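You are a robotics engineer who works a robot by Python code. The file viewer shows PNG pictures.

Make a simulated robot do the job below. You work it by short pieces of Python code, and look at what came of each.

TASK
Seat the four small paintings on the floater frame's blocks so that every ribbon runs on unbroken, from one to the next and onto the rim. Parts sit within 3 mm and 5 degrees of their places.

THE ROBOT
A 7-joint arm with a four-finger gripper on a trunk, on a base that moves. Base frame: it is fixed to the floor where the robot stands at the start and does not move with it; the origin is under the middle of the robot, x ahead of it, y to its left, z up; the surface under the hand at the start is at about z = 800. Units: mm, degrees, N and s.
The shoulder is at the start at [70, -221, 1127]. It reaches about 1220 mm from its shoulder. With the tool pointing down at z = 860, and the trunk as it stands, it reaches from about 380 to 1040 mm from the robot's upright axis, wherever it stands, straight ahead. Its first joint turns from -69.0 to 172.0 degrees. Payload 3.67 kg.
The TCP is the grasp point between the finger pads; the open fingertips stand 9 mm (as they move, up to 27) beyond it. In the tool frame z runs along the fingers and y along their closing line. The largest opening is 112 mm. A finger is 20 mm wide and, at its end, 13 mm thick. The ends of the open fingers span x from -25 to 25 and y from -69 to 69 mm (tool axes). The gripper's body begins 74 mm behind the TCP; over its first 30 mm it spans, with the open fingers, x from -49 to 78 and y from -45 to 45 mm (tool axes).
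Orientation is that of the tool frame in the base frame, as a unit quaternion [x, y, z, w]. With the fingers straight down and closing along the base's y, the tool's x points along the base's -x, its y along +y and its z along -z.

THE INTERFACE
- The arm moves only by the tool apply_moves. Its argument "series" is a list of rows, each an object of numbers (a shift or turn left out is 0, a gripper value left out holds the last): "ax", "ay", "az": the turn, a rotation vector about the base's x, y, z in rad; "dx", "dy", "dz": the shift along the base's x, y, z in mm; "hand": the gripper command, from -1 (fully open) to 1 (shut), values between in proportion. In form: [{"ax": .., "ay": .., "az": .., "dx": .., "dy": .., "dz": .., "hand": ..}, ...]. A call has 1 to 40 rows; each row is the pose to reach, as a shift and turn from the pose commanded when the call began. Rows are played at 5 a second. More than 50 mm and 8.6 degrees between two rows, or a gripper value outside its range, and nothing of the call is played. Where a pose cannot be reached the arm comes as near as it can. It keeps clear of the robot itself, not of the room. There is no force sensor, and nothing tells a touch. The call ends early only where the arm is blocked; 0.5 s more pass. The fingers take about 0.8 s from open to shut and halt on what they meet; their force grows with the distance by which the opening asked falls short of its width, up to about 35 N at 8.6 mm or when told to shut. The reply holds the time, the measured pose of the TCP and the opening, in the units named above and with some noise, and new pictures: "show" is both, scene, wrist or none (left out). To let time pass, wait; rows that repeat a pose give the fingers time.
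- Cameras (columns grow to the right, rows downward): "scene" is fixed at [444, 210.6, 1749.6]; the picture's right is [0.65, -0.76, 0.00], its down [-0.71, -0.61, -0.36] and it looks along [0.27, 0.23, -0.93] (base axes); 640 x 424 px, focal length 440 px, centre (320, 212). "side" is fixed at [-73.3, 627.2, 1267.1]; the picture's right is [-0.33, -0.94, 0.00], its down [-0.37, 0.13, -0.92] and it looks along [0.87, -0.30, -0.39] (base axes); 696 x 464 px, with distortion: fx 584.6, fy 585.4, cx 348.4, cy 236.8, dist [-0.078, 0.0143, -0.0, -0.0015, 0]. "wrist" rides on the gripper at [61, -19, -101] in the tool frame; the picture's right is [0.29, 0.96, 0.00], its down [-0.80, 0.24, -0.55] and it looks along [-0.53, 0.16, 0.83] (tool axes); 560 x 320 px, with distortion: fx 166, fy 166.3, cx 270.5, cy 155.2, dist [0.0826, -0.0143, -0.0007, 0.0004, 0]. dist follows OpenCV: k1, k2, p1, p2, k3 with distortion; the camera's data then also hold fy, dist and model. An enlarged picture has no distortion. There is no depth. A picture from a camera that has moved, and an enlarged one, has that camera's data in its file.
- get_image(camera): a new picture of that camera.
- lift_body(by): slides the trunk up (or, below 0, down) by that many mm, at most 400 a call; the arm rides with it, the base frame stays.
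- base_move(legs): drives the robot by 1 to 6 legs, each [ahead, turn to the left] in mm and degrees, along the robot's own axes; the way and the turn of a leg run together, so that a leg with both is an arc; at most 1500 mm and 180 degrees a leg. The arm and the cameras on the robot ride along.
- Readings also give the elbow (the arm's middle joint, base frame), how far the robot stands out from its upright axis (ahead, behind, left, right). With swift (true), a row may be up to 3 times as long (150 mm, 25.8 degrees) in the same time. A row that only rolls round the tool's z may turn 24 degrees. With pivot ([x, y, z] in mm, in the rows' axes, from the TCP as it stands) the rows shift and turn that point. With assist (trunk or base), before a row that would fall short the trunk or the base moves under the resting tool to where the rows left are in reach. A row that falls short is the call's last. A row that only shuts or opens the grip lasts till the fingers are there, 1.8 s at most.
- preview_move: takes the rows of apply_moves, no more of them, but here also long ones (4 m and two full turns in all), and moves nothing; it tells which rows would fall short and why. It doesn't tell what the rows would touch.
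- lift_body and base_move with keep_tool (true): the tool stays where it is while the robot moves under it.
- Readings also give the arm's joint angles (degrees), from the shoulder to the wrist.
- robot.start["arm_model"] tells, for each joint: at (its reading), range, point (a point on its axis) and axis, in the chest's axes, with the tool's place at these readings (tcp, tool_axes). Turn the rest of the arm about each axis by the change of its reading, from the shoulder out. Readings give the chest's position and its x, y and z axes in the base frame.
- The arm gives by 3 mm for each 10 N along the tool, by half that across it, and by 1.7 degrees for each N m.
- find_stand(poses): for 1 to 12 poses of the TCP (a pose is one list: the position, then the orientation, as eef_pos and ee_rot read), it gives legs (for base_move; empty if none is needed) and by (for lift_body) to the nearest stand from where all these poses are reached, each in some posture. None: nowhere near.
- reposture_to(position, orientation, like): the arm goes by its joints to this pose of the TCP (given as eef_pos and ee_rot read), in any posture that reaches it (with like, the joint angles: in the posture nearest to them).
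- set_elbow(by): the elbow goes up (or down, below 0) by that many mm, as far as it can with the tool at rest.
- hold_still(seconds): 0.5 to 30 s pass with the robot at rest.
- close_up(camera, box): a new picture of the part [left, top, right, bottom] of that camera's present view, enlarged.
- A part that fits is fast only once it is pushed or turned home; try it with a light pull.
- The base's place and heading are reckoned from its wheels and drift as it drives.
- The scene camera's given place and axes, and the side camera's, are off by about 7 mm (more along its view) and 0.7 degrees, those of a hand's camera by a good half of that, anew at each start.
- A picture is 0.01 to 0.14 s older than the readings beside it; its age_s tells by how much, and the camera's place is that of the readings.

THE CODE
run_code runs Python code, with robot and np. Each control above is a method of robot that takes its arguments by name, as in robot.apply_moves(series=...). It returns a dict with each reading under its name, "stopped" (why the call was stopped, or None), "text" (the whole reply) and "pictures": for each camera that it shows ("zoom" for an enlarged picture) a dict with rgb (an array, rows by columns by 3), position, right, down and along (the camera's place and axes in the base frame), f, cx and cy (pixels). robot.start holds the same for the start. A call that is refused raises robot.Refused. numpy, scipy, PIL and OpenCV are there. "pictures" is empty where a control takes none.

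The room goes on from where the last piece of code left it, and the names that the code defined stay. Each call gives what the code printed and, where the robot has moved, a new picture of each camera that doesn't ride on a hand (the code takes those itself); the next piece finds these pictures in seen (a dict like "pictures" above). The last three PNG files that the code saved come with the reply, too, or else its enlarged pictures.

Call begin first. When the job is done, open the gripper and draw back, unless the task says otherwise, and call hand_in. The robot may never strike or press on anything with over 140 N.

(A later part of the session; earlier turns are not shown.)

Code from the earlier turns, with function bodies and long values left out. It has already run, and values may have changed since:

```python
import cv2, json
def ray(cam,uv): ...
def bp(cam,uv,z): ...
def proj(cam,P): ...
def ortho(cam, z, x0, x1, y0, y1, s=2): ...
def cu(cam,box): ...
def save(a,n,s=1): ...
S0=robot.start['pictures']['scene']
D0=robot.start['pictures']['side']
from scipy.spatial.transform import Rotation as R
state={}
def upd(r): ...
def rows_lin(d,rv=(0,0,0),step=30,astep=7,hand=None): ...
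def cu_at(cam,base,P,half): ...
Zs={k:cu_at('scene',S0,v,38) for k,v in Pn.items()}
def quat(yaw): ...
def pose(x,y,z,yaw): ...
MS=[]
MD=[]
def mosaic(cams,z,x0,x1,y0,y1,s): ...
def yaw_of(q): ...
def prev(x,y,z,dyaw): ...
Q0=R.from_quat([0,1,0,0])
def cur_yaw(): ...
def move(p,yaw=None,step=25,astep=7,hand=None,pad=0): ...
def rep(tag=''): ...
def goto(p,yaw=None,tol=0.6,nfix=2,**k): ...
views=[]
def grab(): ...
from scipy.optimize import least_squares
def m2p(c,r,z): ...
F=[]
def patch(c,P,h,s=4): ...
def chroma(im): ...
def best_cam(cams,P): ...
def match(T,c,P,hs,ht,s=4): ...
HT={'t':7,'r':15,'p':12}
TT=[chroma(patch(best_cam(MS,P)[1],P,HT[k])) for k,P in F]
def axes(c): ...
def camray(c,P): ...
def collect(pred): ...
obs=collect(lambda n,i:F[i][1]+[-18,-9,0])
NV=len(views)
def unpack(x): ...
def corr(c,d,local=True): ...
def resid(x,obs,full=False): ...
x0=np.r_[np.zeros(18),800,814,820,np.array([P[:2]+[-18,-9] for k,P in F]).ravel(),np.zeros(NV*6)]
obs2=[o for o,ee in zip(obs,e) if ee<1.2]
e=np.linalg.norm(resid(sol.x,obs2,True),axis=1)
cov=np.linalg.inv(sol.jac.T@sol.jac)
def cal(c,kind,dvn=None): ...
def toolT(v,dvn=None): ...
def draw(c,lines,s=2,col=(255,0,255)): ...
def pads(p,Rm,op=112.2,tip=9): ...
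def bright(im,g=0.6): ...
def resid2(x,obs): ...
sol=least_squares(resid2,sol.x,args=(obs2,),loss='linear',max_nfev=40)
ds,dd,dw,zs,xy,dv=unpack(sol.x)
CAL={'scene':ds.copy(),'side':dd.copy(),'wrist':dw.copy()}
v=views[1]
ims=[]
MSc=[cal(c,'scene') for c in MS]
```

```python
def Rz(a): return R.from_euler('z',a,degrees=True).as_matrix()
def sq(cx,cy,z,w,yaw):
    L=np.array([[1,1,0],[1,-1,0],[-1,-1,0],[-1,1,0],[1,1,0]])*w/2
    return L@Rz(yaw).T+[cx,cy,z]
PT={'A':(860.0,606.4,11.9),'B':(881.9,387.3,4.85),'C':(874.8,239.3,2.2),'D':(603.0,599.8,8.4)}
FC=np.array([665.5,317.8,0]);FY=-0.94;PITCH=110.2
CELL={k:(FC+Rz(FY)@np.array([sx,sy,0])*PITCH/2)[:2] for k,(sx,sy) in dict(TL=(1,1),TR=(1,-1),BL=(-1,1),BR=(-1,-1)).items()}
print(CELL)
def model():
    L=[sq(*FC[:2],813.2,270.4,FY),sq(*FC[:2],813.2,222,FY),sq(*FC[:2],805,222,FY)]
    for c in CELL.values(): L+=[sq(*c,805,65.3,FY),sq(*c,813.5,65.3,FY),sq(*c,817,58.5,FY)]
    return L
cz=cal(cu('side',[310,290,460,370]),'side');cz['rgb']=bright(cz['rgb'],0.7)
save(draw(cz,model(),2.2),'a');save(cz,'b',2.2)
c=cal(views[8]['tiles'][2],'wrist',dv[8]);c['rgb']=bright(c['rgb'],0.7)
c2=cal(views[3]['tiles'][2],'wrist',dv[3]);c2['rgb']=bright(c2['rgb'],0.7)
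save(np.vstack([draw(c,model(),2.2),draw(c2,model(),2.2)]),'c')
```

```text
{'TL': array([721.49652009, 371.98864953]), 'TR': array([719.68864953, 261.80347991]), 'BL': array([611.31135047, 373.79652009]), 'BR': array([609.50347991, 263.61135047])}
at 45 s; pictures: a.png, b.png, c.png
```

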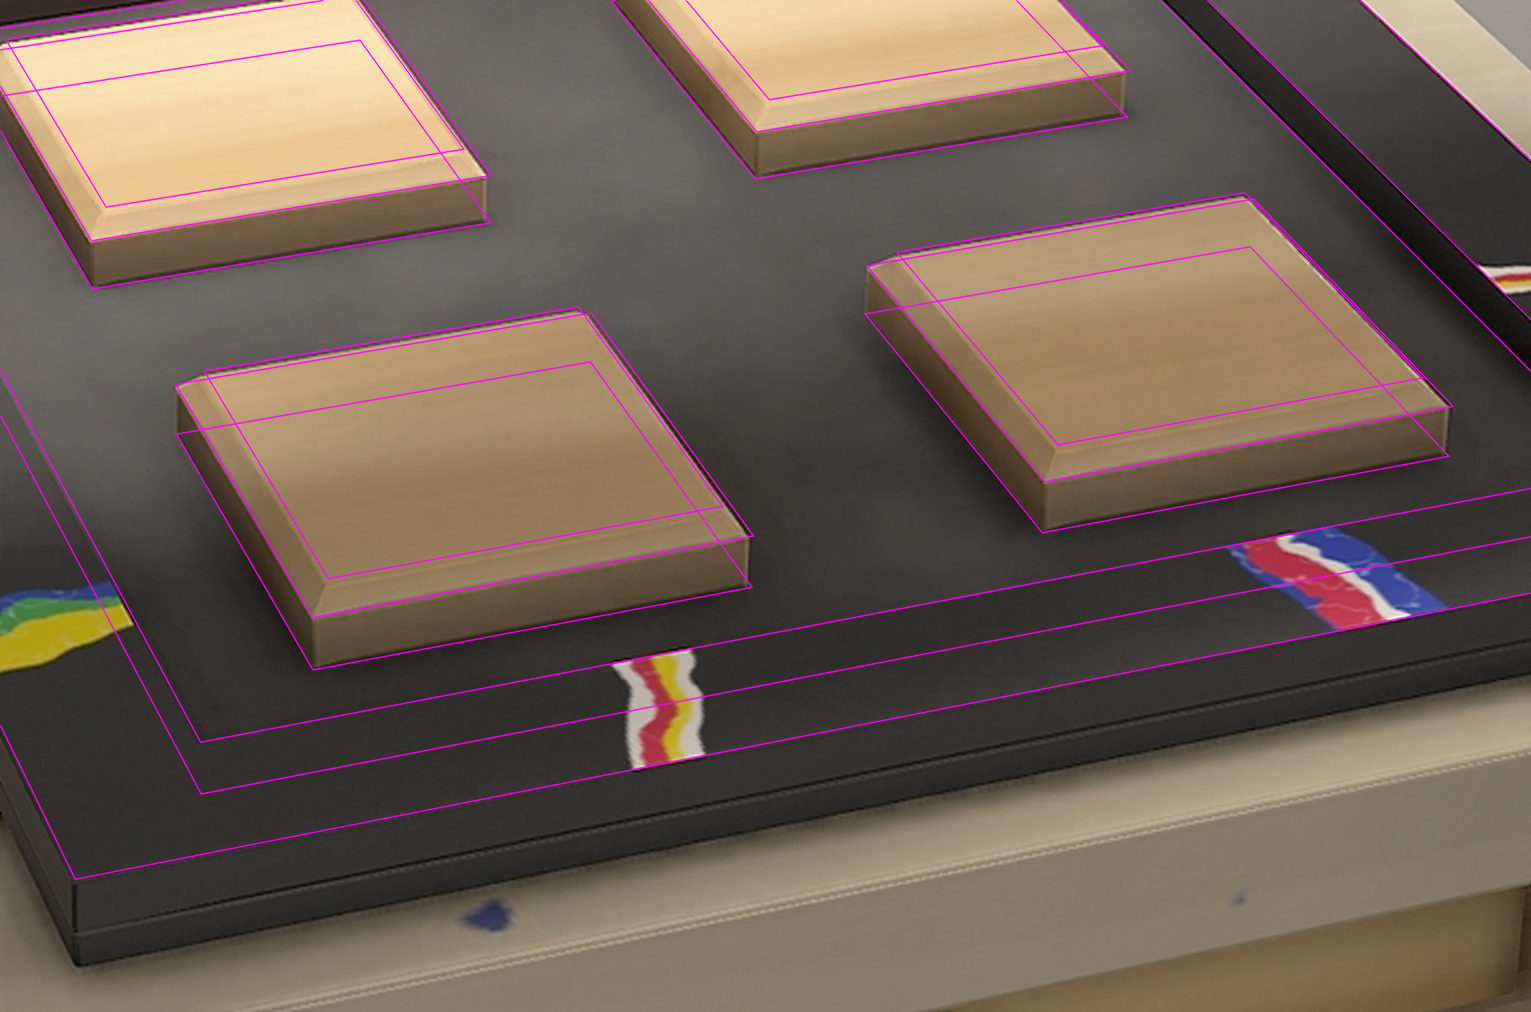

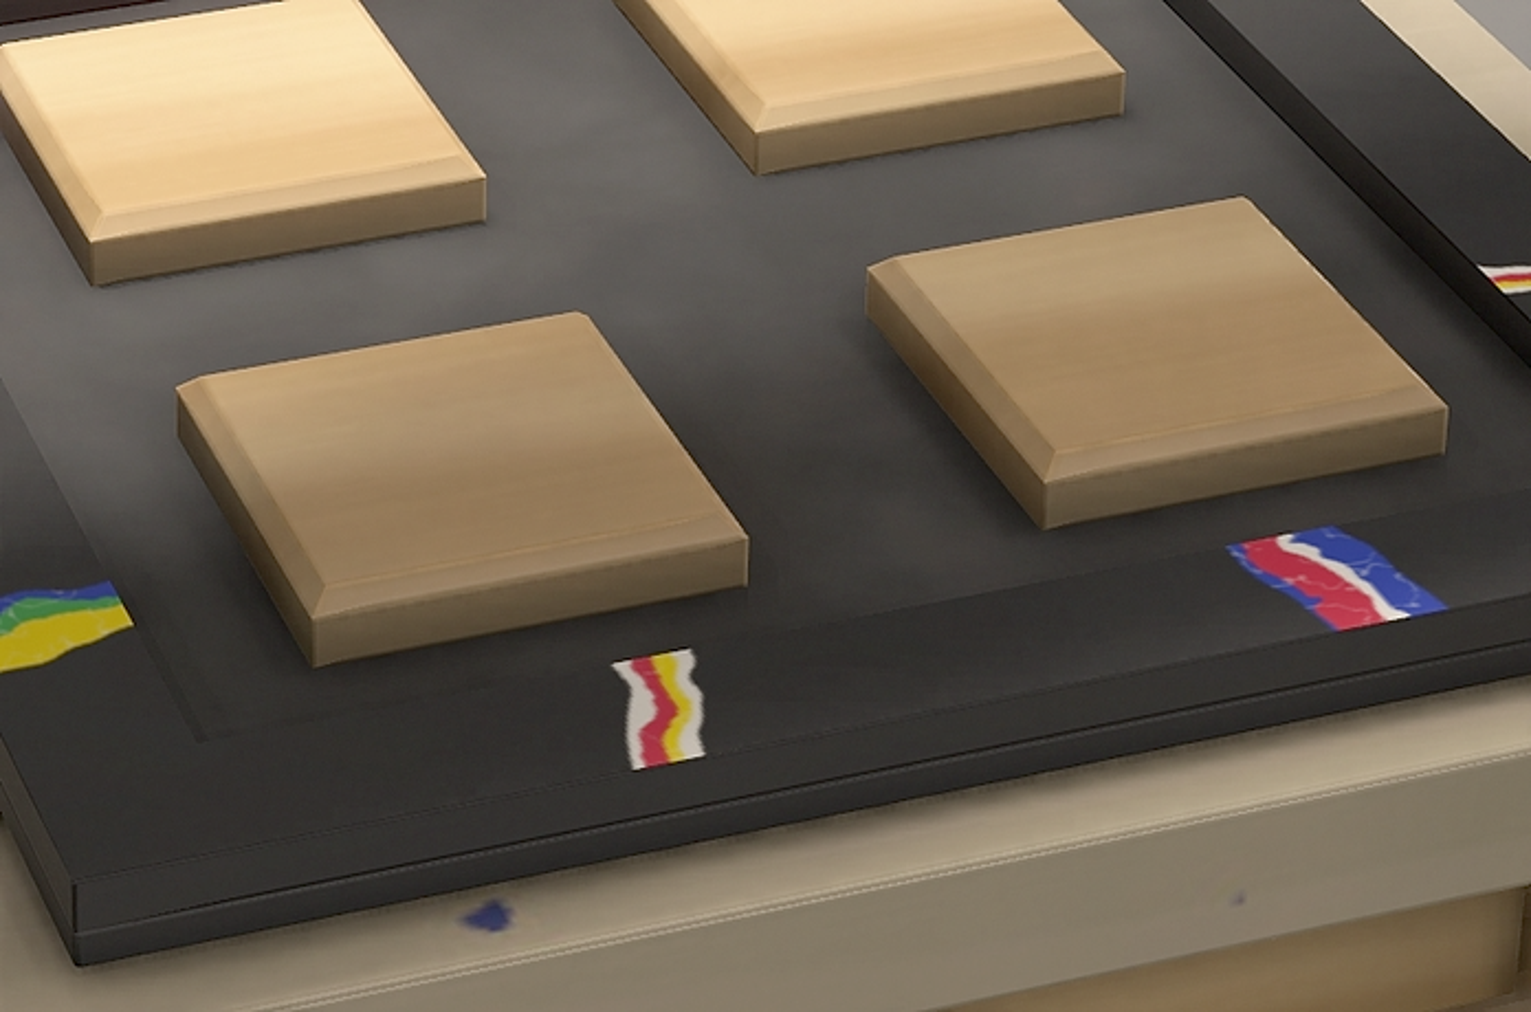

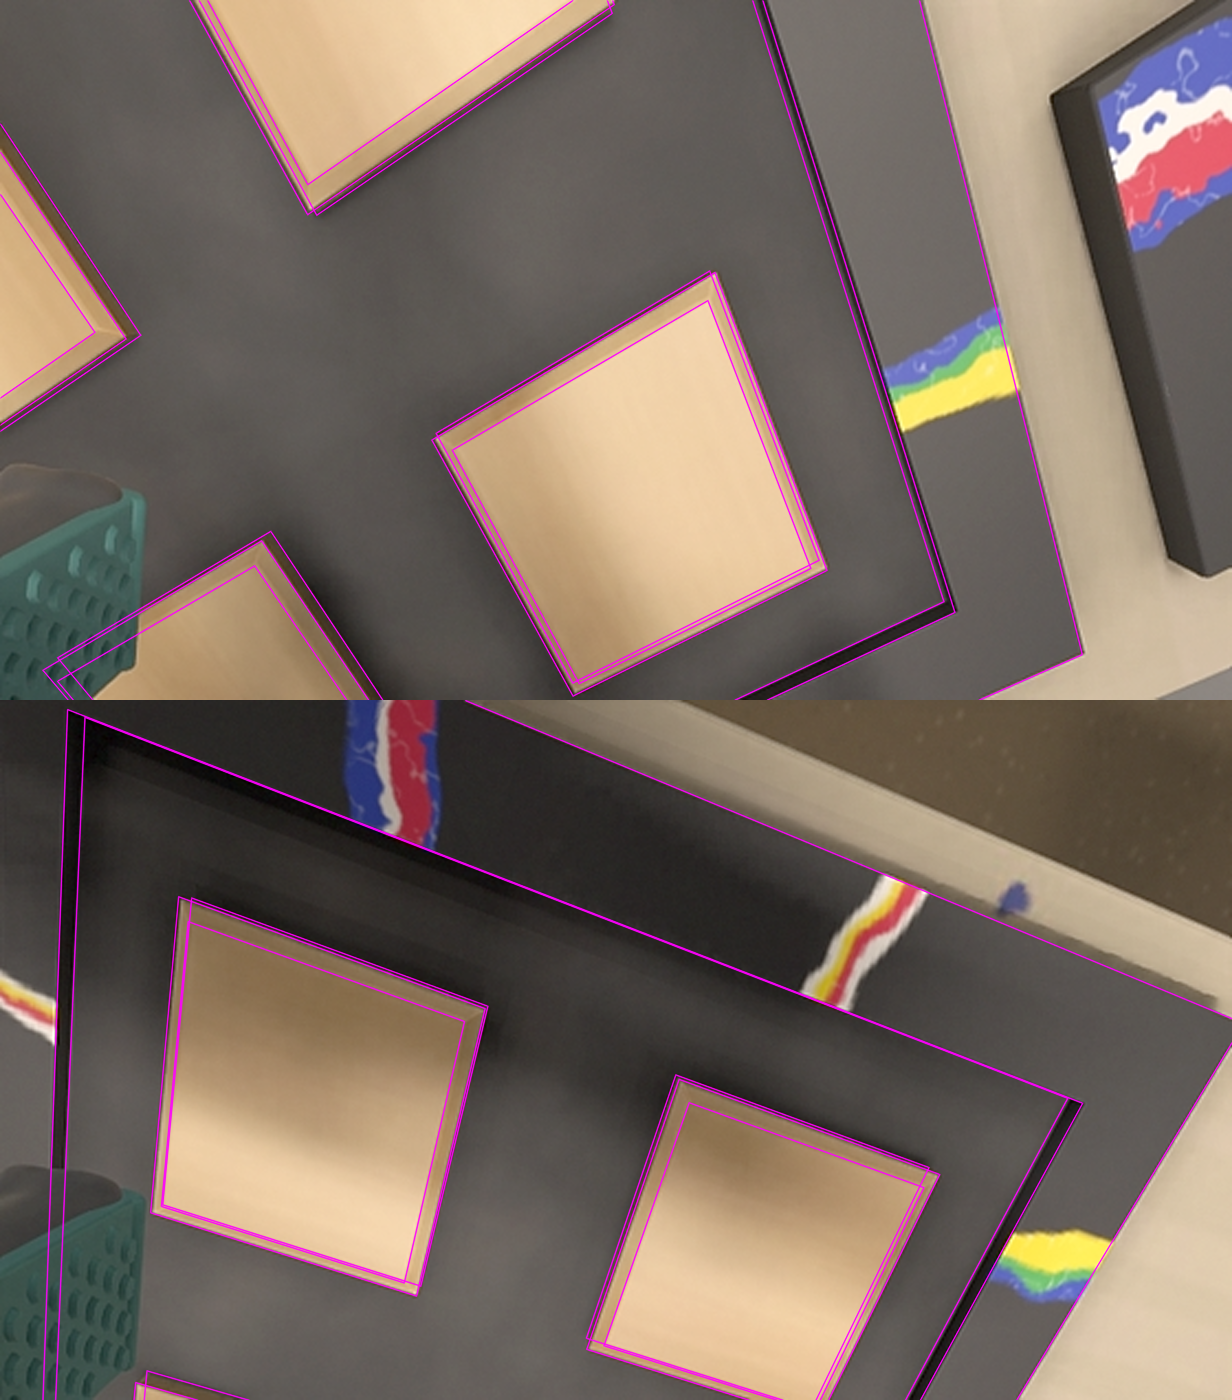

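```python
def hand_for(op): return float(np.clip(1-2*op/112.2,-1,1))
def small(d=(0,0,0),rv=(0,0,0),n=1,pad=1,hand=None):
    rows=[]
    for i in range(1,n+1):
        t=i/n;row=dict(dx=d[0]*t,dy=d[1]*t,dz=d[2]*t,ax=rv[0]*t,ay=rv[1]*t,az=rv[2]*t)
        if hand is not None: row['hand']=hand
        rows.append({k:float(v) for k,v in row.items()})
    r=upd(robot.apply_moves(series=rows+[rows[-1]]*pad))
    if r['stopped']: print('STOPPED',r['text']); raise RuntimeError('stopped')
    return r
def err(p,yaw):
    return np.array(p)-state['p'],(R.from_euler('z',yaw,degrees=True)*Q0*R.from_quat(state['q']).inv()).as_rotvec()
tg=(603,599.8,880)
move(tg,8.4,pad=1);rep()
for i in range(5):
    d,rv=err(tg,8.4);print('err',d.round(1),np.degrees(rv).round(2))
    small(d*0.6,rv*0.6)
d,rv=err(tg,8.4);print('err',d.round(1),np.degrees(rv).round(2))
def sidezoom(P=None,hw=75):
    if P is None: P=state['p']+[0,0,-5]
    u,v=proj(cal(D0,'side'),P)[0]
    return cal(cu('side',[u-hw,v-hw*2/3,u+hw,v+hw*2/3]),'side')
def T(): return state['p'],R.from_quat(state['q']).as_matrix()
c=sidezoom();c['rgb']=bright(c['rgb']);i1=draw(c,pads(*T()),1.6)
small(hand=hand_for(100),pad=3);rep()
c=sidezoom();c['rgb']=bright(c['rgb']);i2=draw(c,pads(*T(),op=state['r']['opening'],tip=14.5),1.6)
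save(np.vstack([i1,i2]),'a')
small(hand=-1,pad=3);rep()
```

```text
p [602.3 597.4 878. ] yaw 8.60 tilt -0.01 0.11 open 112.2 elbow [737.5, 174.1, 1289.9] j [110.3, 11.4, 61.8, 96.5, 108.9, 65.1, -76.3]
err [0.7 2.4 2. ] [-0.11 -0.01 -0.2 ]
err [ 0.4 -1.  -0.7] [-0.11 -0.01 -0.2 ]
err [-0.5  0.9  1.2] [-0.22 -0.13  0.38]
err [ 0.  -0.2  1.1] [ 0.21  0.25 -0.2 ]
err [ 0.  -0.1  1.1] [ 0.21  0.25 -0.2 ]
err [1.3 0.3 0. ] [-0.11 -0.12  0.6 ]
 p [601.9 599.5 879.9] yaw 7.80 tilt 0.11 0.12 open 100.3 elbow [737.2, 176.4, 1288.9] j [110.4, 11.3, 62.0, 96.3, 109.1, 65.3, -75.9]
 p [602.2 599.4 879.7] yaw 7.80 tilt 0.11 0.12 open 112.1 elbow [735.6, 177.0, 1291.3] j [110.4, 11.3, 62.0, 96.3, 109.1, 65.3, -75.9]
at 53 s; pictures: scene, side, a.png
```

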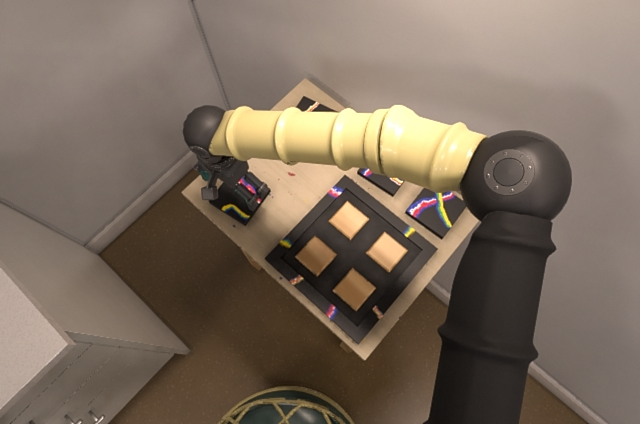

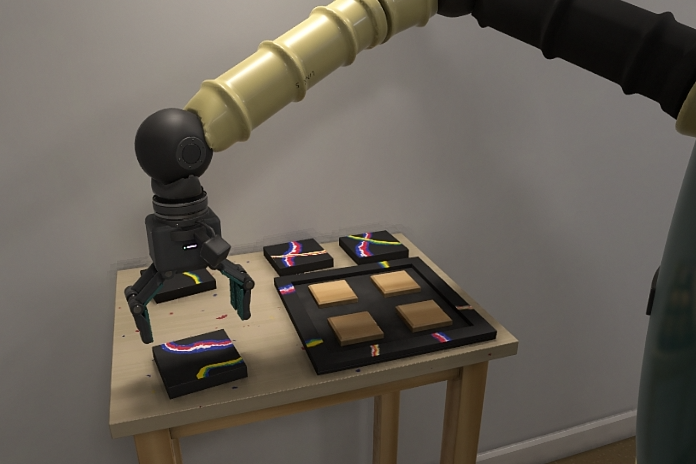

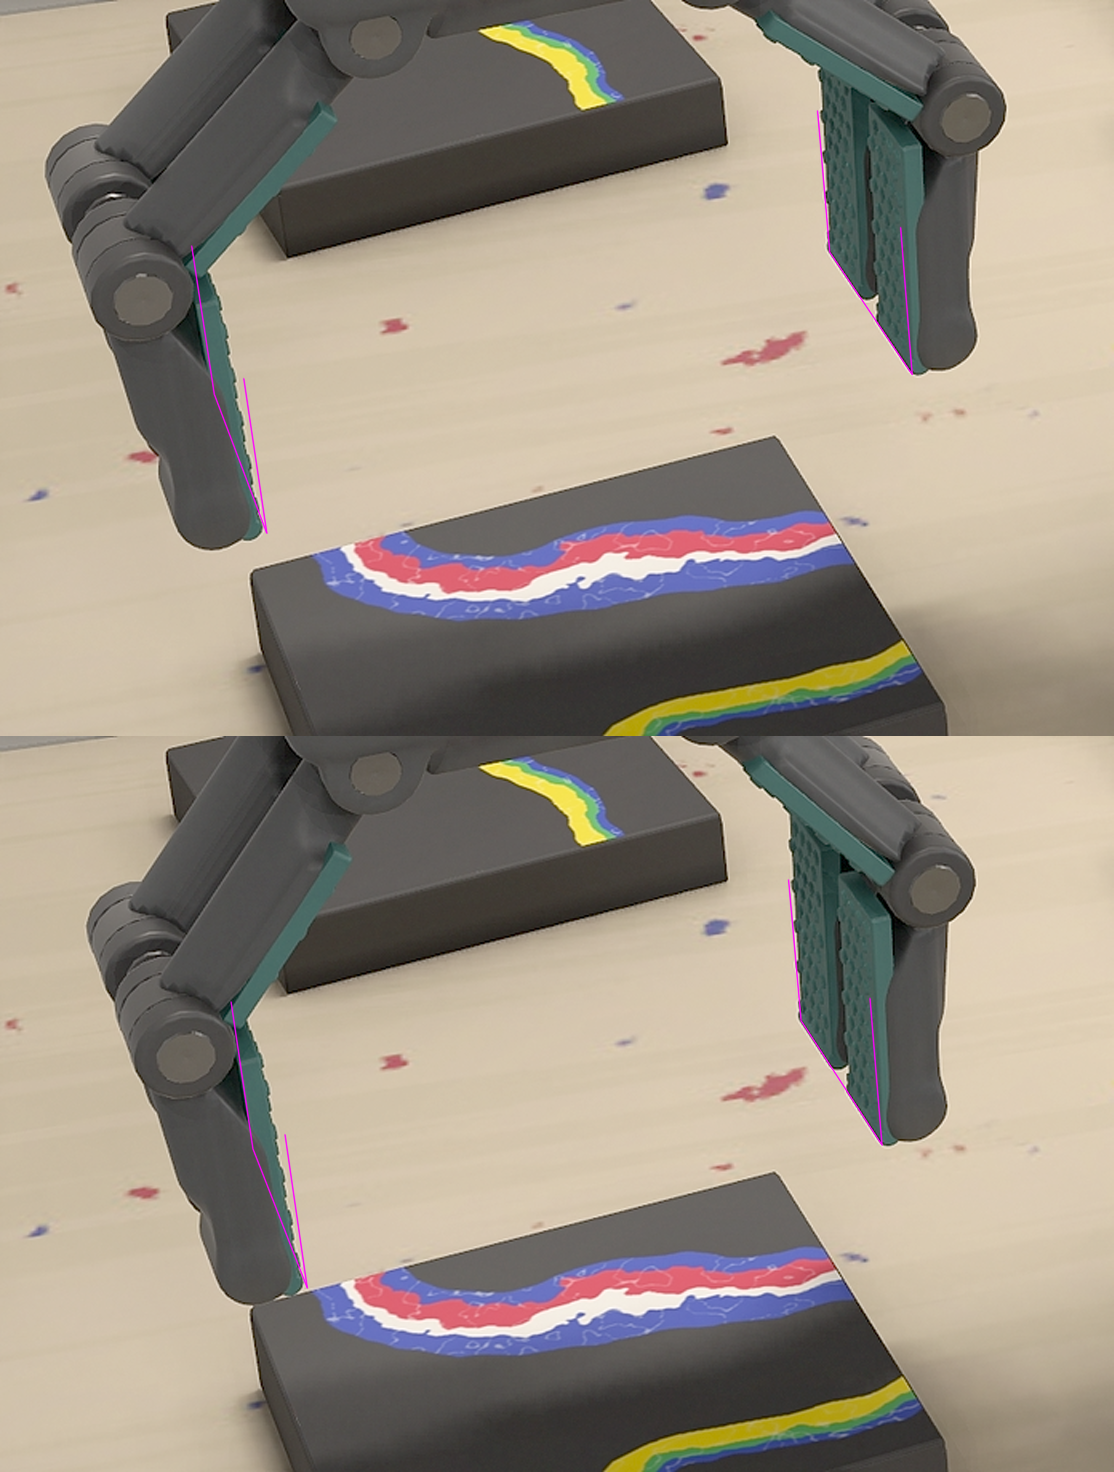

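```python
def plane_img(c,p,Rm,cx,cy,h,s=4):
    n=int(round(2*h*s));g=h-(np.arange(n)+.5)/s
    X,Y=np.meshgrid(cx+g,cy+g,indexing='ij')
    P=p+np.c_[X.ravel(),Y.ravel(),np.zeros(X.size)]@Rm.T
    uv=proj(c,P).reshape(n,n,2).astype(np.float32)
    return cv2.remap(c['rgb'],uv[...,0],uv[...,1],cv2.INTER_CUBIC)
OBJ={}
for k,(x,y,a) in PT.items():
    p=np.array([x,y,817.2]);Rm=Rz(a);c=cal(Zs[k],'scene')
    im=plane_img(c,p,Rm,0,0,51);sat=(im.max(2)>130)
    pts=[]
    for cx in np.linspace(-39,39,7):
        for cy in np.linspace(-39,39,7):
            i=int((51-cx)*4);j=int((51-cy)*4);fr=sat[i-28:i+28,j-28:j+28].mean()
            if fr>0.3: pts.append((cx,cy,11,chroma(plane_img(c,p,Rm,cx,cy,11))))
    OBJ[k]=dict(pts=pts,im=im);print(k,len(pts))
pts=[];pF=np.array([*FC[:2],813.2]);RF=Rz(FY)
for i,(k,P) in enumerate(F):
    if k=='r':
        l=RF.T@(np.r_[xy[i],813.2]-pF);c=best_cam(MSc,np.r_[xy[i],813.2])[1]
        pts.append((l[0],l[1],14,chroma(plane_img(c,pF,RF,l[0],l[1],14))))
OBJ['F']=dict(pts=pts)
def fit(k,p,Rm,groups,dof=6,search=6,thr=0.85,verbose=True):
    p=np.array(p,float)
    for it in range(2):
        ob=[]
        for gi,cams in enumerate(groups):
            for cx,cy,h,Tm in OBJ[k]['pts']:
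                P=p+Rm@[cx,cy,0];m,c=best_cam(cams,P)
                if m<20: continue
                sr=search if it==0 else 3
                res=cv2.matchTemplate(chroma(plane_img(c,p,Rm,cx,cy,h+sr)),Tm,cv2.TM_CCOEFF_NORMED)
                _,mx,_,(j,i)=cv2.minMaxLoc(res)
                if mx<thr or not(0<i<res.shape[0]-1 and 0<j<res.shape[1]-1): continue
                di=.5*(res[i-1,j]-res[i+1,j])/(res[i-1,j]-2*res[i,j]+res[i+1,j]);dj=.5*(res[i,j-1]-res[i,j+1])/(res[i,j-1]-2*res[i,j]+res[i,j+1])
                Q=p+Rm@[cx-(i+di)/4+sr,cy-(j+dj)/4+sr,0];d=Q-c['position']
                ob.append((gi,np.array([cx,cy,0]),c['position'],d/np.linalg.norm(d)))
        if len(ob)<(3 if dof>3 else 2): print('few',len(ob));return None
        mask=np.array({6:[1,1,1,1,1,1],4:[1,1,1,0,0,1],3:[1,1,0,0,0,1]}[dof],bool)
        def ex(x):
            y=np.zeros(6);y[mask]=x;return p+y[:3],R.from_rotvec(y[3:]*0.01).as_matrix()@Rm
        def f(x):
            p2,R2=ex(x);return np.concatenate([np.cross(p2+R2@l-C,d) for g,l,C,d in ob])
        s=least_squares(f,np.zeros(mask.sum()),loss='soft_l1',f_scale=0.2);p,Rm=ex(s.x)
    if verbose: print('fit',k,p.round(2),'ypr',R.from_matrix(Rm).as_euler('ZYX',degrees=True).round(2),'n',np.bincount([o[0] for o in ob],minlength=len(groups)),'rms %.2f'%np.sqrt((s.fun**2).mean()*3))
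    return p,Rm
def wtiles():
    return [cal(cu('wrist',[u,v,u+224,v+128]),'wrist') for u in (90,250) for v in (0,105)]
def wfull(): return cal(robot.get_image(camera='wrist')['pictures']['wrist'],'wrist')
def settle(p,yaw,tol=0.9,atol=0.45,n=6,gain=0.5):
    for i in range(n):
        d,rv=err(p,yaw)
        if np.abs(d).max()<tol and np.degrees(np.abs(rv)).max()<atol: break
        small(d*gain,rv*gain)
    state['yaw']=yaw;rep('settled %d'%i)
move((603,599.8,840),8.4,step=12,pad=1);settle((603,599.8,840),8.4)
wt=wtiles();sz=sidezoom(np.array([603,600,830]),85)
pD=np.array([603,599.8,817.2])
fit('D',pD,Rz(8.4),[wt]);fit('D',pD,Rz(8.4),[wt],4);fit('D',pD,Rz(8.4),[[sz]],3)
save(np.vstack([np.hstack([wt[0]['rgb'],wt[2]['rgb']]),np.hstack([wt[1]['rgb'],wt[3]['rgb']])]),'a')
sz['rgb']=bright(sz['rgb']);save(draw(sz,pads(*T()),1.6),'b')
```

```text
A 15
B 23
C 23
D 20
settled 4 p [602.9 599.9 839.9] yaw 8.49 tilt -0.11 -0.12 open 112.1 elbow [732.5, 188.9, 1271.1] j [108.3, 10.0, 59.7, 95.5, 107.4, 62.9, -75.9]
fit D [602.79 597.54 816.4 ] ypr [ 8.39 -0.09  0.13] n [20] rms 0.05
fit D [602.76 597.54 816.47] ypr [8.37 0.   0.  ] n [20] rms 0.05
fit D [603.02 599.86 817.2 ] ypr [8.41 0.   0.  ] n [20] rms 0.09
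at 56 s; pictures: scene, side, a.png, b.png
```

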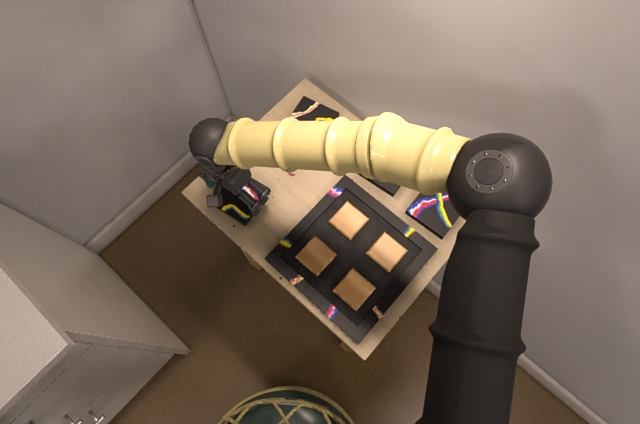

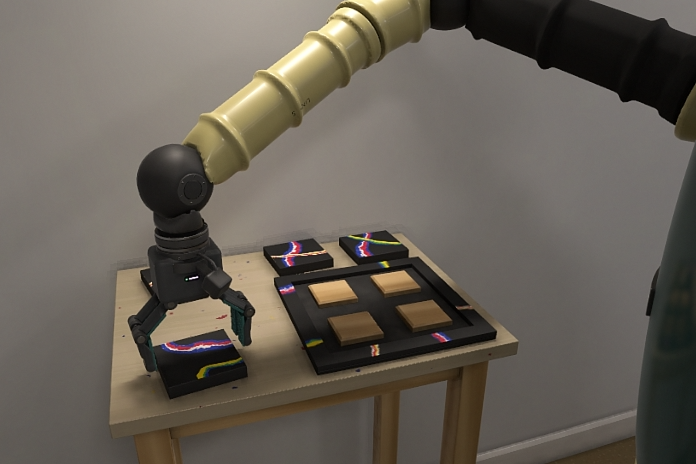

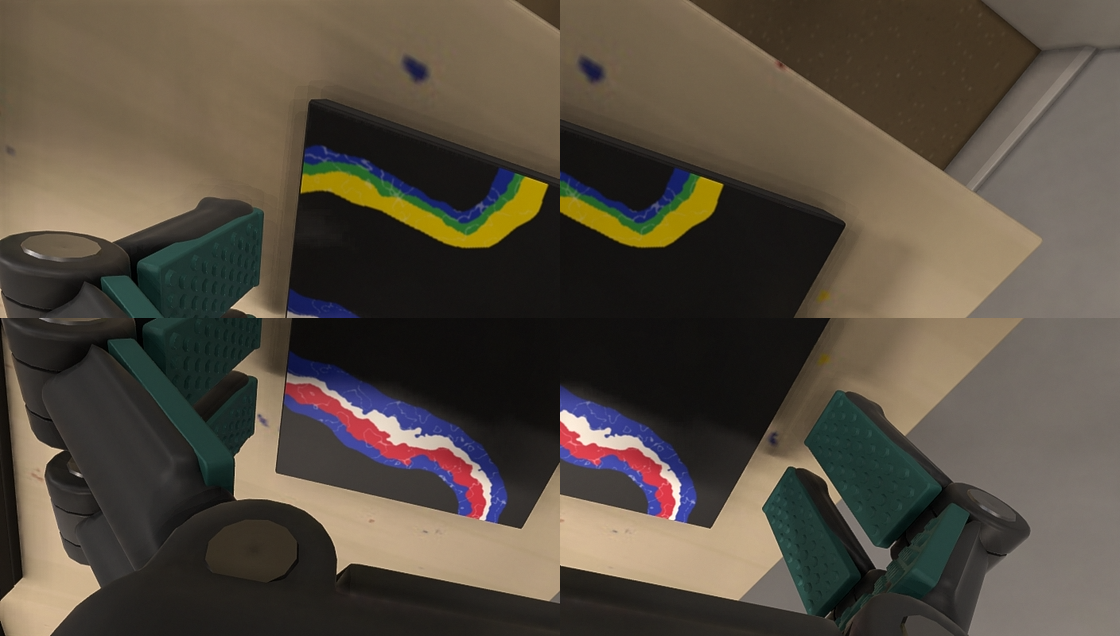

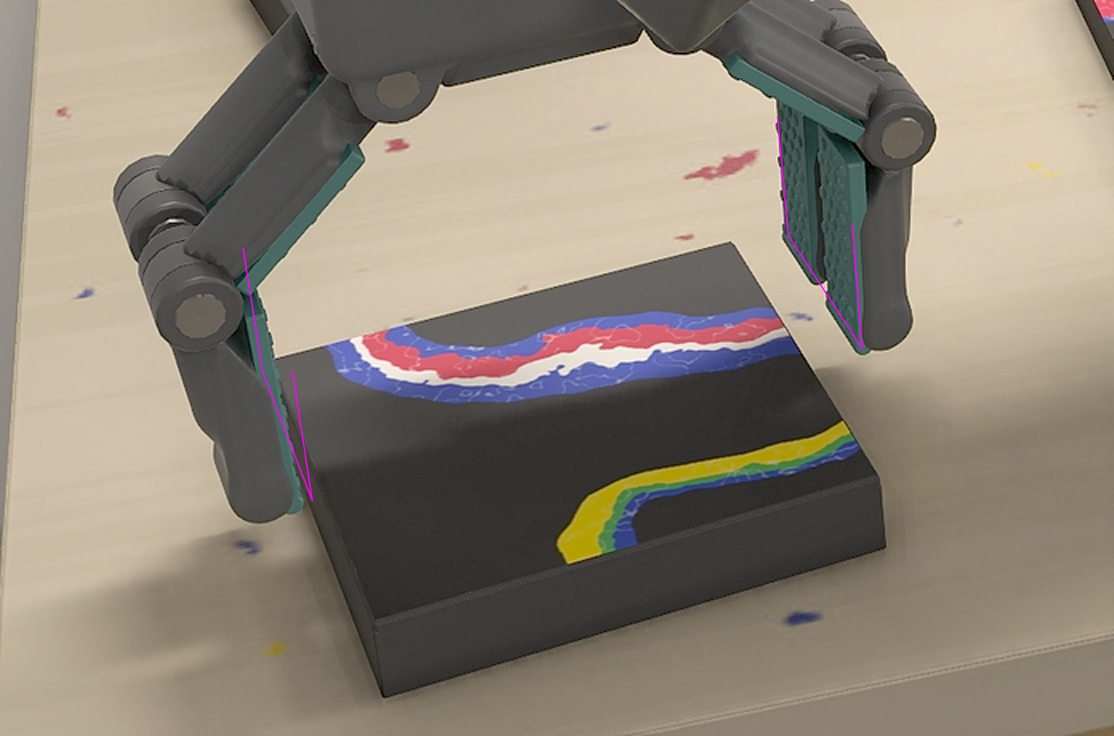

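```python
def inhand(k,p,Rm,wt=None):
    wt=wt or wtiles()
    f=fit(k,p,Rm,[wt])
    if f is None: return None
    tp,tR=T()
    print('  painting - TCP (base axes)',(f[0]-tp).round(2),' in tool',(tR.T@(f[0]-tp)).round(2))
    return f
move((603,598.3,824.5),8.4,step=6,pad=1);settle((603,598.3,824),8.4)
f=inhand('D',pD,Rz(8.4))
sz=sidezoom(np.array([603,600,825]),85);sz['rgb']=bright(sz['rgb']);save(draw(sz,pads(*T()),1.6),'b')
```

```text
settled 4 p [602.2 597.7 823.3] yaw 8.49 tilt -0.11 -0.12 open 112.1 elbow [739.2, 192.7, 1262.4] j [107.4, 9.9, 59.0, 95.6, 106.4, 62.0, -75.5]
fit D [604.41 599.46 818.21] ypr [ 8.48 -0.09  0.17] n [20] rms 0.06
  painting - TCP (base axes) [ 2.21  1.76 -5.09]  in tool [-2.43  1.43  5.09]
at 59 s; pictures: scene, side, b.png
```

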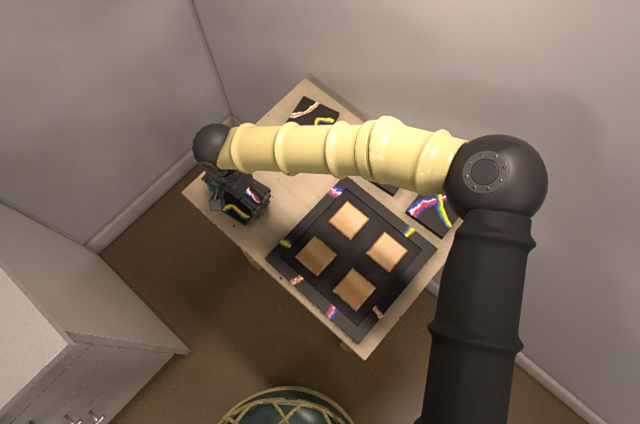

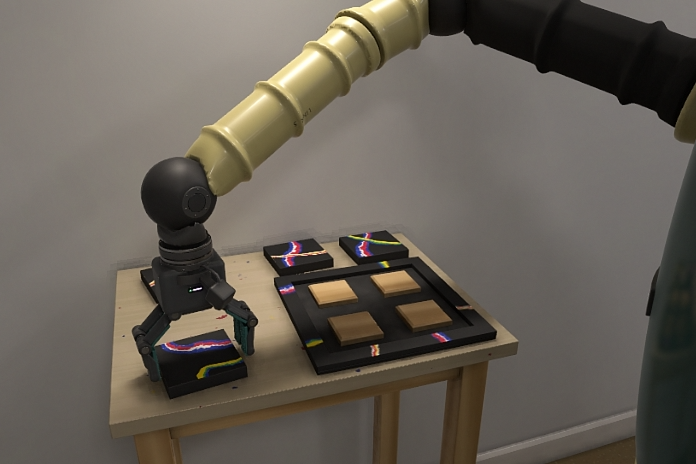

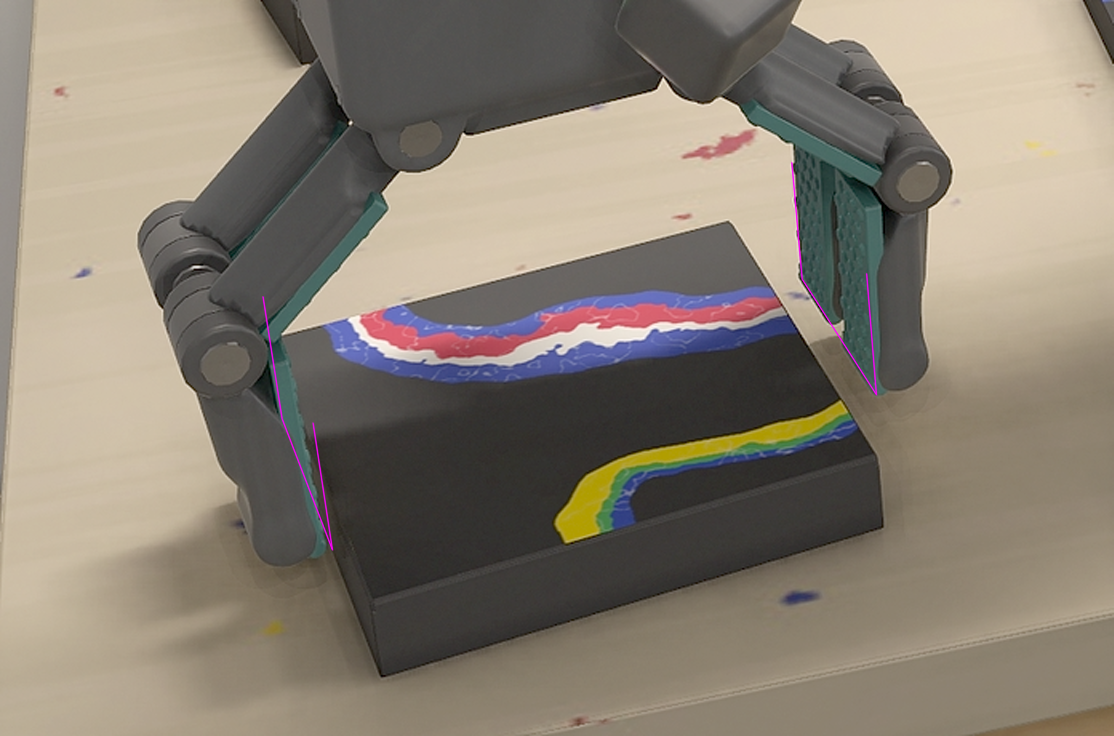

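```python
small((1.2,0.8,1.2));rep()
f=inhand('D',pD,Rz(8.4))
small(hand=hand_for(104),pad=2)
small(hand=hand_for(95),pad=3);rep('closed')
f=inhand('D',f[0],f[1])
small((0,0,15),n=3);rep('lifted')
f=inhand('D',f[0]+[0,0,15],f[1])
sz=sidezoom(state['p']+[0,0,-10],85);fit('D',f[0],f[1],[[sz]],3)
sz['rgb']=bright(sz['rgb']);save(draw(sz,pads(*T(),op=101,tip=14.3),1.6),'b')
```

```text
p [604.4 599.8 826.2] yaw 8.49 tilt -0.11 -0.12 open 112.1 elbow [738.0, 193.7, 1265.7] j [107.5, 10.0, 59.2, 95.4, 106.6, 62.2, -75.7]
fit D [601.7  597.87 818.19] ypr [ 8.41 -0.19  0.1 ] n [20] rms 0.05
  painting - TCP (base axes) [-2.7  -1.93 -8.01]  in tool [ 2.97 -1.49  8.01]
closed p [605.  598.3 825.3] yaw 8.38 tilt 0.01 -0.11 open 102.0 elbow [738.9, 186.8, 1264.9] j [107.5, 10.1, 59.2, 95.5, 106.6, 62.1, -75.7]
fit D [603.91 597.46 817.16] ypr [ 8.41 -0.09  0.09] n [20] rms 0.09
  painting - TCP (base axes) [-1.09 -0.84 -8.14]  in tool [ 1.2  -0.66  8.14]
lifted p [604.3 597.1 841.1] yaw 8.49 tilt -0.11 -0.12 open 102.0 elbow [736.4, 189.1, 1272.5] j [108.4, 10.4, 59.8, 95.8, 107.4, 63.0, -75.9]
fit D [602.6 597.2 832.8] ypr [ 8.39 -0.23  0.03] n [20] rms 0.06
  painting - TCP (base axes) [-1.7  0.1 -8.3]  in tool [1.68 0.37 8.3 ]
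fit D [603.07 597.98 832.8 ] ypr [ 8.43 -0.23  0.03] n [20] rms 0.17
at 63 s; pictures: scene, side, b.png
```

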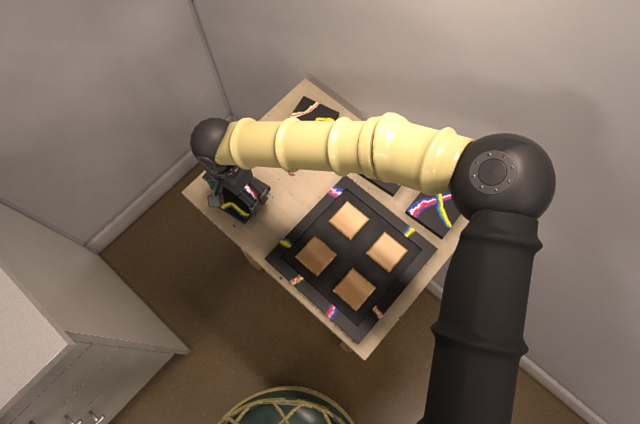

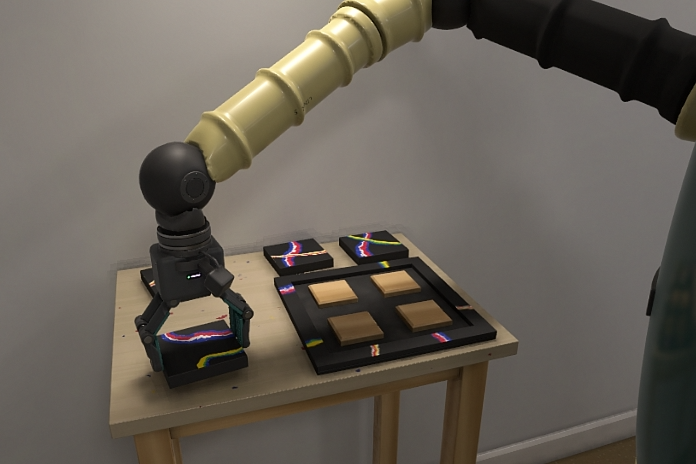

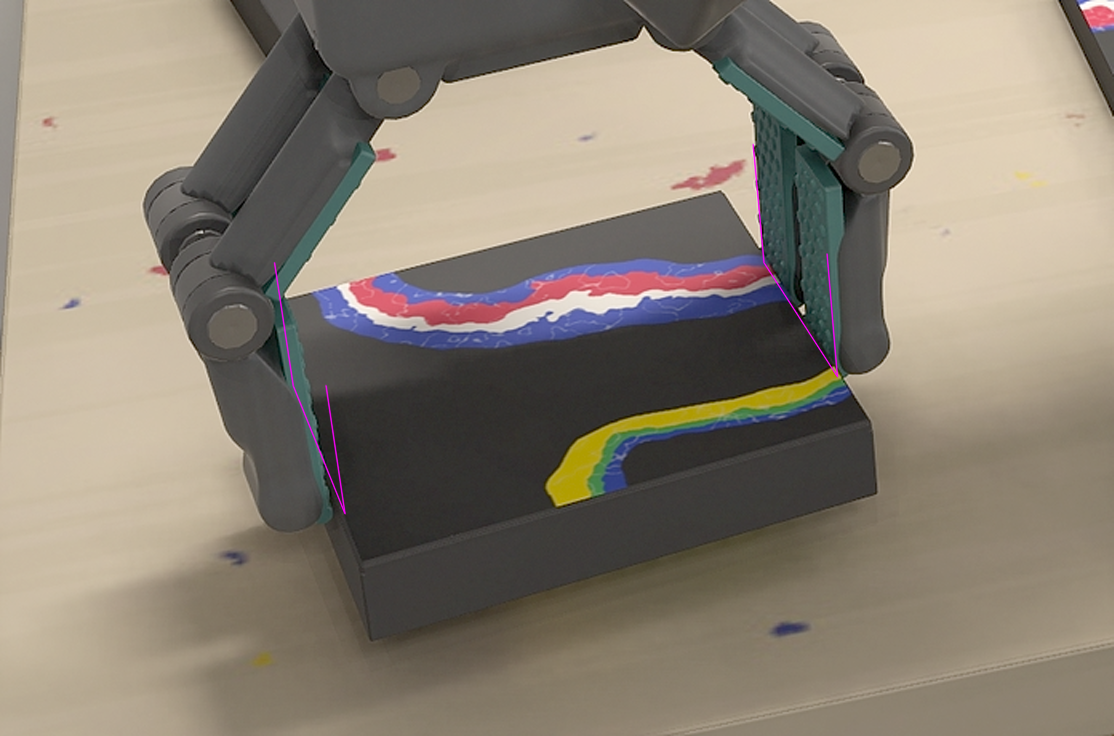

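```python
def tool_rel(f):
    tp,tR=T();return tR.T@(f[0]-tp),tR.T@f[1]
def pred(rel):
    tp,tR=T();return tp+tR@rel[0],tR@rel[1]
rel=tool_rel(f)
upd(robot.hold_still(seconds=4));f=inhand('D',*pred(rel));rel=tool_rel(f)
move((650,570,862),8.4,step=12);
move((700,545,862),-80,step=12,astep=5);rep()
f=inhand('D',*pred(rel));rel=tool_rel(f)
```

```text
fit D [602.52 597.45 832.5 ] ypr [ 8.4  -0.17  0.02] n [20] rms 0.05
  painting - TCP (base axes) [-1.78  0.15 -8.3 ]  in tool [1.73 0.43 8.3 ]
 p [700.8 545.2 863.7] yaw -80.18 tilt 0.01 -0.16 open 102.0 elbow [741.1, 134.8, 1332.4] j [116.3, 14.9, 49.1, 95.9, 116.6, 57.1, -0.1]
fit D [700.65 546.57 855.46] ypr [-80.25   0.07   0.29] n [20] rms 0.12
  painting - TCP (base axes) [-0.15  1.37 -8.24]  in tool [1.37 0.11 8.24]
at 73 s; pictures: scene, side, 253_zoom.png, 254_zoom.png, 255_zoom.png
```

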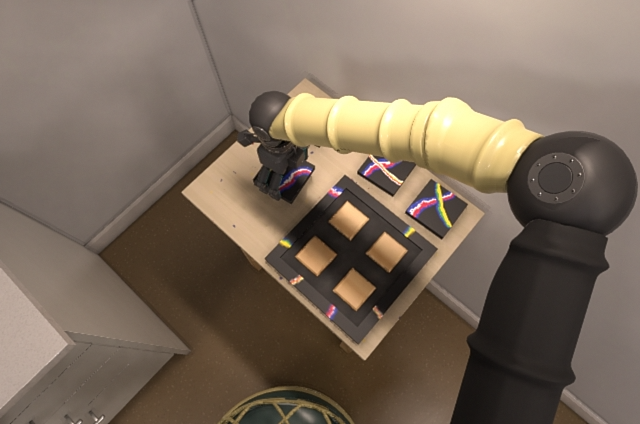

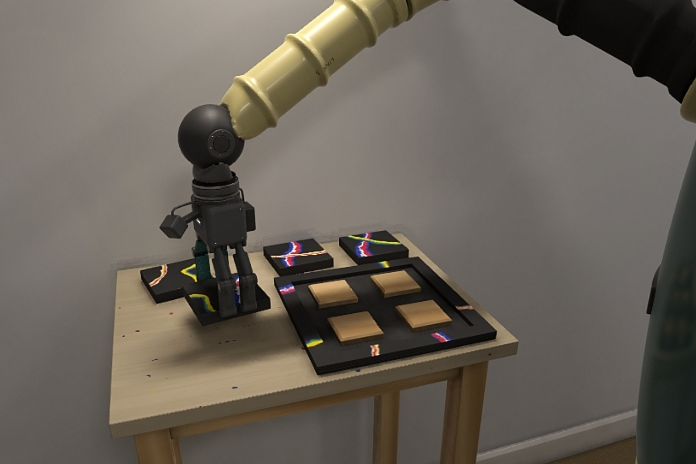

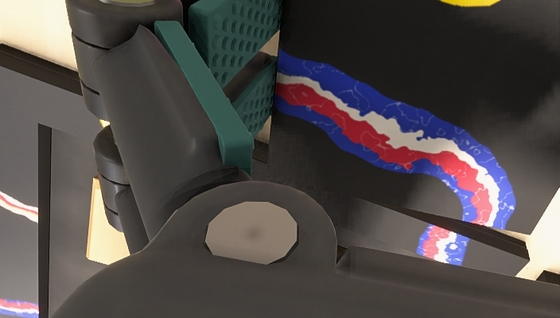

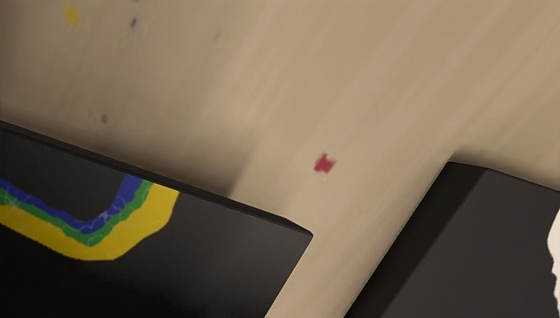

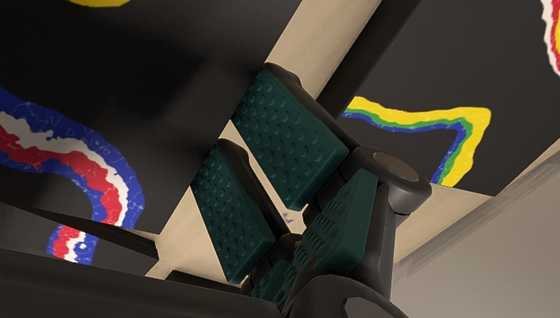

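```python
pts=[]
for i,(k,P) in enumerate(F):
    if k=='t':
        c=best_cam(MSc,np.r_[xy[i],799])[1];pts.append((xy[i][0],xy[i][1],7,chroma(plane_img(c,np.array([0,0,799.]),np.eye(3),xy[i][0],xy[i][1],7))))
OBJ['T']=dict(pts=pts)
STATIC={'T':(np.array([0,0,799.]),np.eye(3)),'F':(pF,RF)}
for k in 'ABC': STATIC[k]=(np.array([PT[k][0],PT[k][1],817.2]),Rz(PT[k][2]))
def matches(k,p,Rm,cams,sr=5,thr=0.87):
    ob=[]
    for cx,cy,h,Tm in OBJ[k]['pts']:
        P=p+Rm@[cx,cy,0];m,c=best_cam(cams,P)
        if m<20: continue
        res=cv2.matchTemplate(chroma(plane_img(c,p,Rm,cx,cy,h+sr)),Tm,cv2.TM_CCOEFF_NORMED)
        _,mx,_,(j,i)=cv2.minMaxLoc(res)
        if mx<thr or not(0<i<res.shape[0]-1 and 0<j<res.shape[1]-1): continue
        di=.5*(res[i-1,j]-res[i+1,j])/(res[i-1,j]-2*res[i,j]+res[i+1,j]);dj=.5*(res[i,j-1]-res[i,j+1])/(res[i,j-1]-2*res[i,j]+res[i,j+1])
        Q=p+Rm@[cx-(i+di)/4+sr,cy-(j+dj)/4+sr,0];d=Q-c['position']
        ob.append((P,c['position'],d/np.linalg.norm(d)))
    return ob
def scenezoom(P,hw=50):
    u,v=proj(cal(S0,'scene'),P)[0]
    return cal(cu('scene',[u-hw*1.5,v-hw,u+hw*1.5,v+hw]),'scene')
def truepose(k,p0,R0,held=True):
    """joint estimate of the hand's true pose error; returns true painting pose"""
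    upd(robot.hold_still(seconds=0.5))
    if p0 is None: p0,R0=pred(rel)
    wt=[cal(cu('wrist',[u,v,u+224,v+128]),'wrist') for u in (20,170,320) for v in (0,105)]
    f=fit(k,p0,R0,[wt],verbose=False)
    sz=sidezoom(f[0],70);sc=scenezoom(f[0],36)
    ow=[]
    for kk,(p,Rm) in STATIC.items():
        if kk!=k: ow+=matches(kk,p,Rm,wt)
    od=matches(k,*f,[sz],sr=7);os_=matches(k,*f,[sc])
    c0=f[0]
    def tf(x,P): return c0+x[:3]+R.from_rotvec(x[3:]*1e-3).apply(P-c0)
    def fun(x):
        dR=R.from_rotvec(x[3:]*1e-3)
        o=[np.cross(P-tf(x,C),dR.apply(d))/0.25 for P,C,d in ow]+[np.cross(tf(x,P)-C,d)/0.25 for P,C,d in od+os_]
        return np.concatenate(o+[x[:3]/1.5,x[3:]/3])
    s=least_squares(fun,np.zeros(6),loss='soft_l1');x=s.x
    sd=np.sqrt(np.diag(np.linalg.inv(s.jac.T@s.jac)))
    p=c0+x[:3];Rm=R.from_rotvec(x[3:]*1e-3).as_matrix()@f[1]
    tp,tR=T()
    print('true',k,p.round(2),'ypr',R.from_matrix(Rm).as_euler('ZYX',degrees=True).round(2),'| handerr',x[:3].round(1),'sd',sd[:3].round(2),'n',len(ow),len(od),len(os_),'rms %.2f'%(0.25*np.sqrt((s.fun**2).mean()*3)),'| in tool',(tR.T@(f[0]-tp)).round(2))
    state['imgs']=(wt,sz,sc);state['app']=f
    return p,Rm
def show():
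    wt,sz,sc=state['imgs']
    save(np.vstack([np.hstack([wt[i]['rgb'] for i in ii]) for ii in ((0,2,4),(1,3,5))]),'a')
    save(bright(sz['rgb'],0.7),'b',1.6)
move((715,480,862),-180.94,step=12,astep=5)
move((*CELL['TR'],862),step=14,pad=1);rep()
move((*CELL['TR'],849),step=6,pad=1);rep()
tp_=truepose('D',None,None);show();print(CELL['TR'])
```

```text
p [719.  260.5 863.6] yaw -181.03 tilt -0.34 -0.11 open 102.0 elbow [674.6, -0.3, 1486.8] j [141.2, 20.7, 14.3, 125.0, 125.0, 30.5, 86.9]
 p [720.7 261.8 848.3] yaw -181.15 tilt 0.34 -0.12 open 102.0 elbow [676.0, 16.4, 1481.4] j [139.9, 19.1, 13.5, 124.8, 123.7, 28.4, 88.3]
true D [721.2  262.25 840.71] ypr [179.     0.3    0.16] | handerr [ 1.2 -0.7 -0.5] sd [0.11 0.07 0.1 ] n 2 17 7 rms 0.28 | in tool [-0.65 -0.9   7.15]
[719.68864953 261.80347991]
at 83 s; pictures: scene, side, a.png, b.png
```

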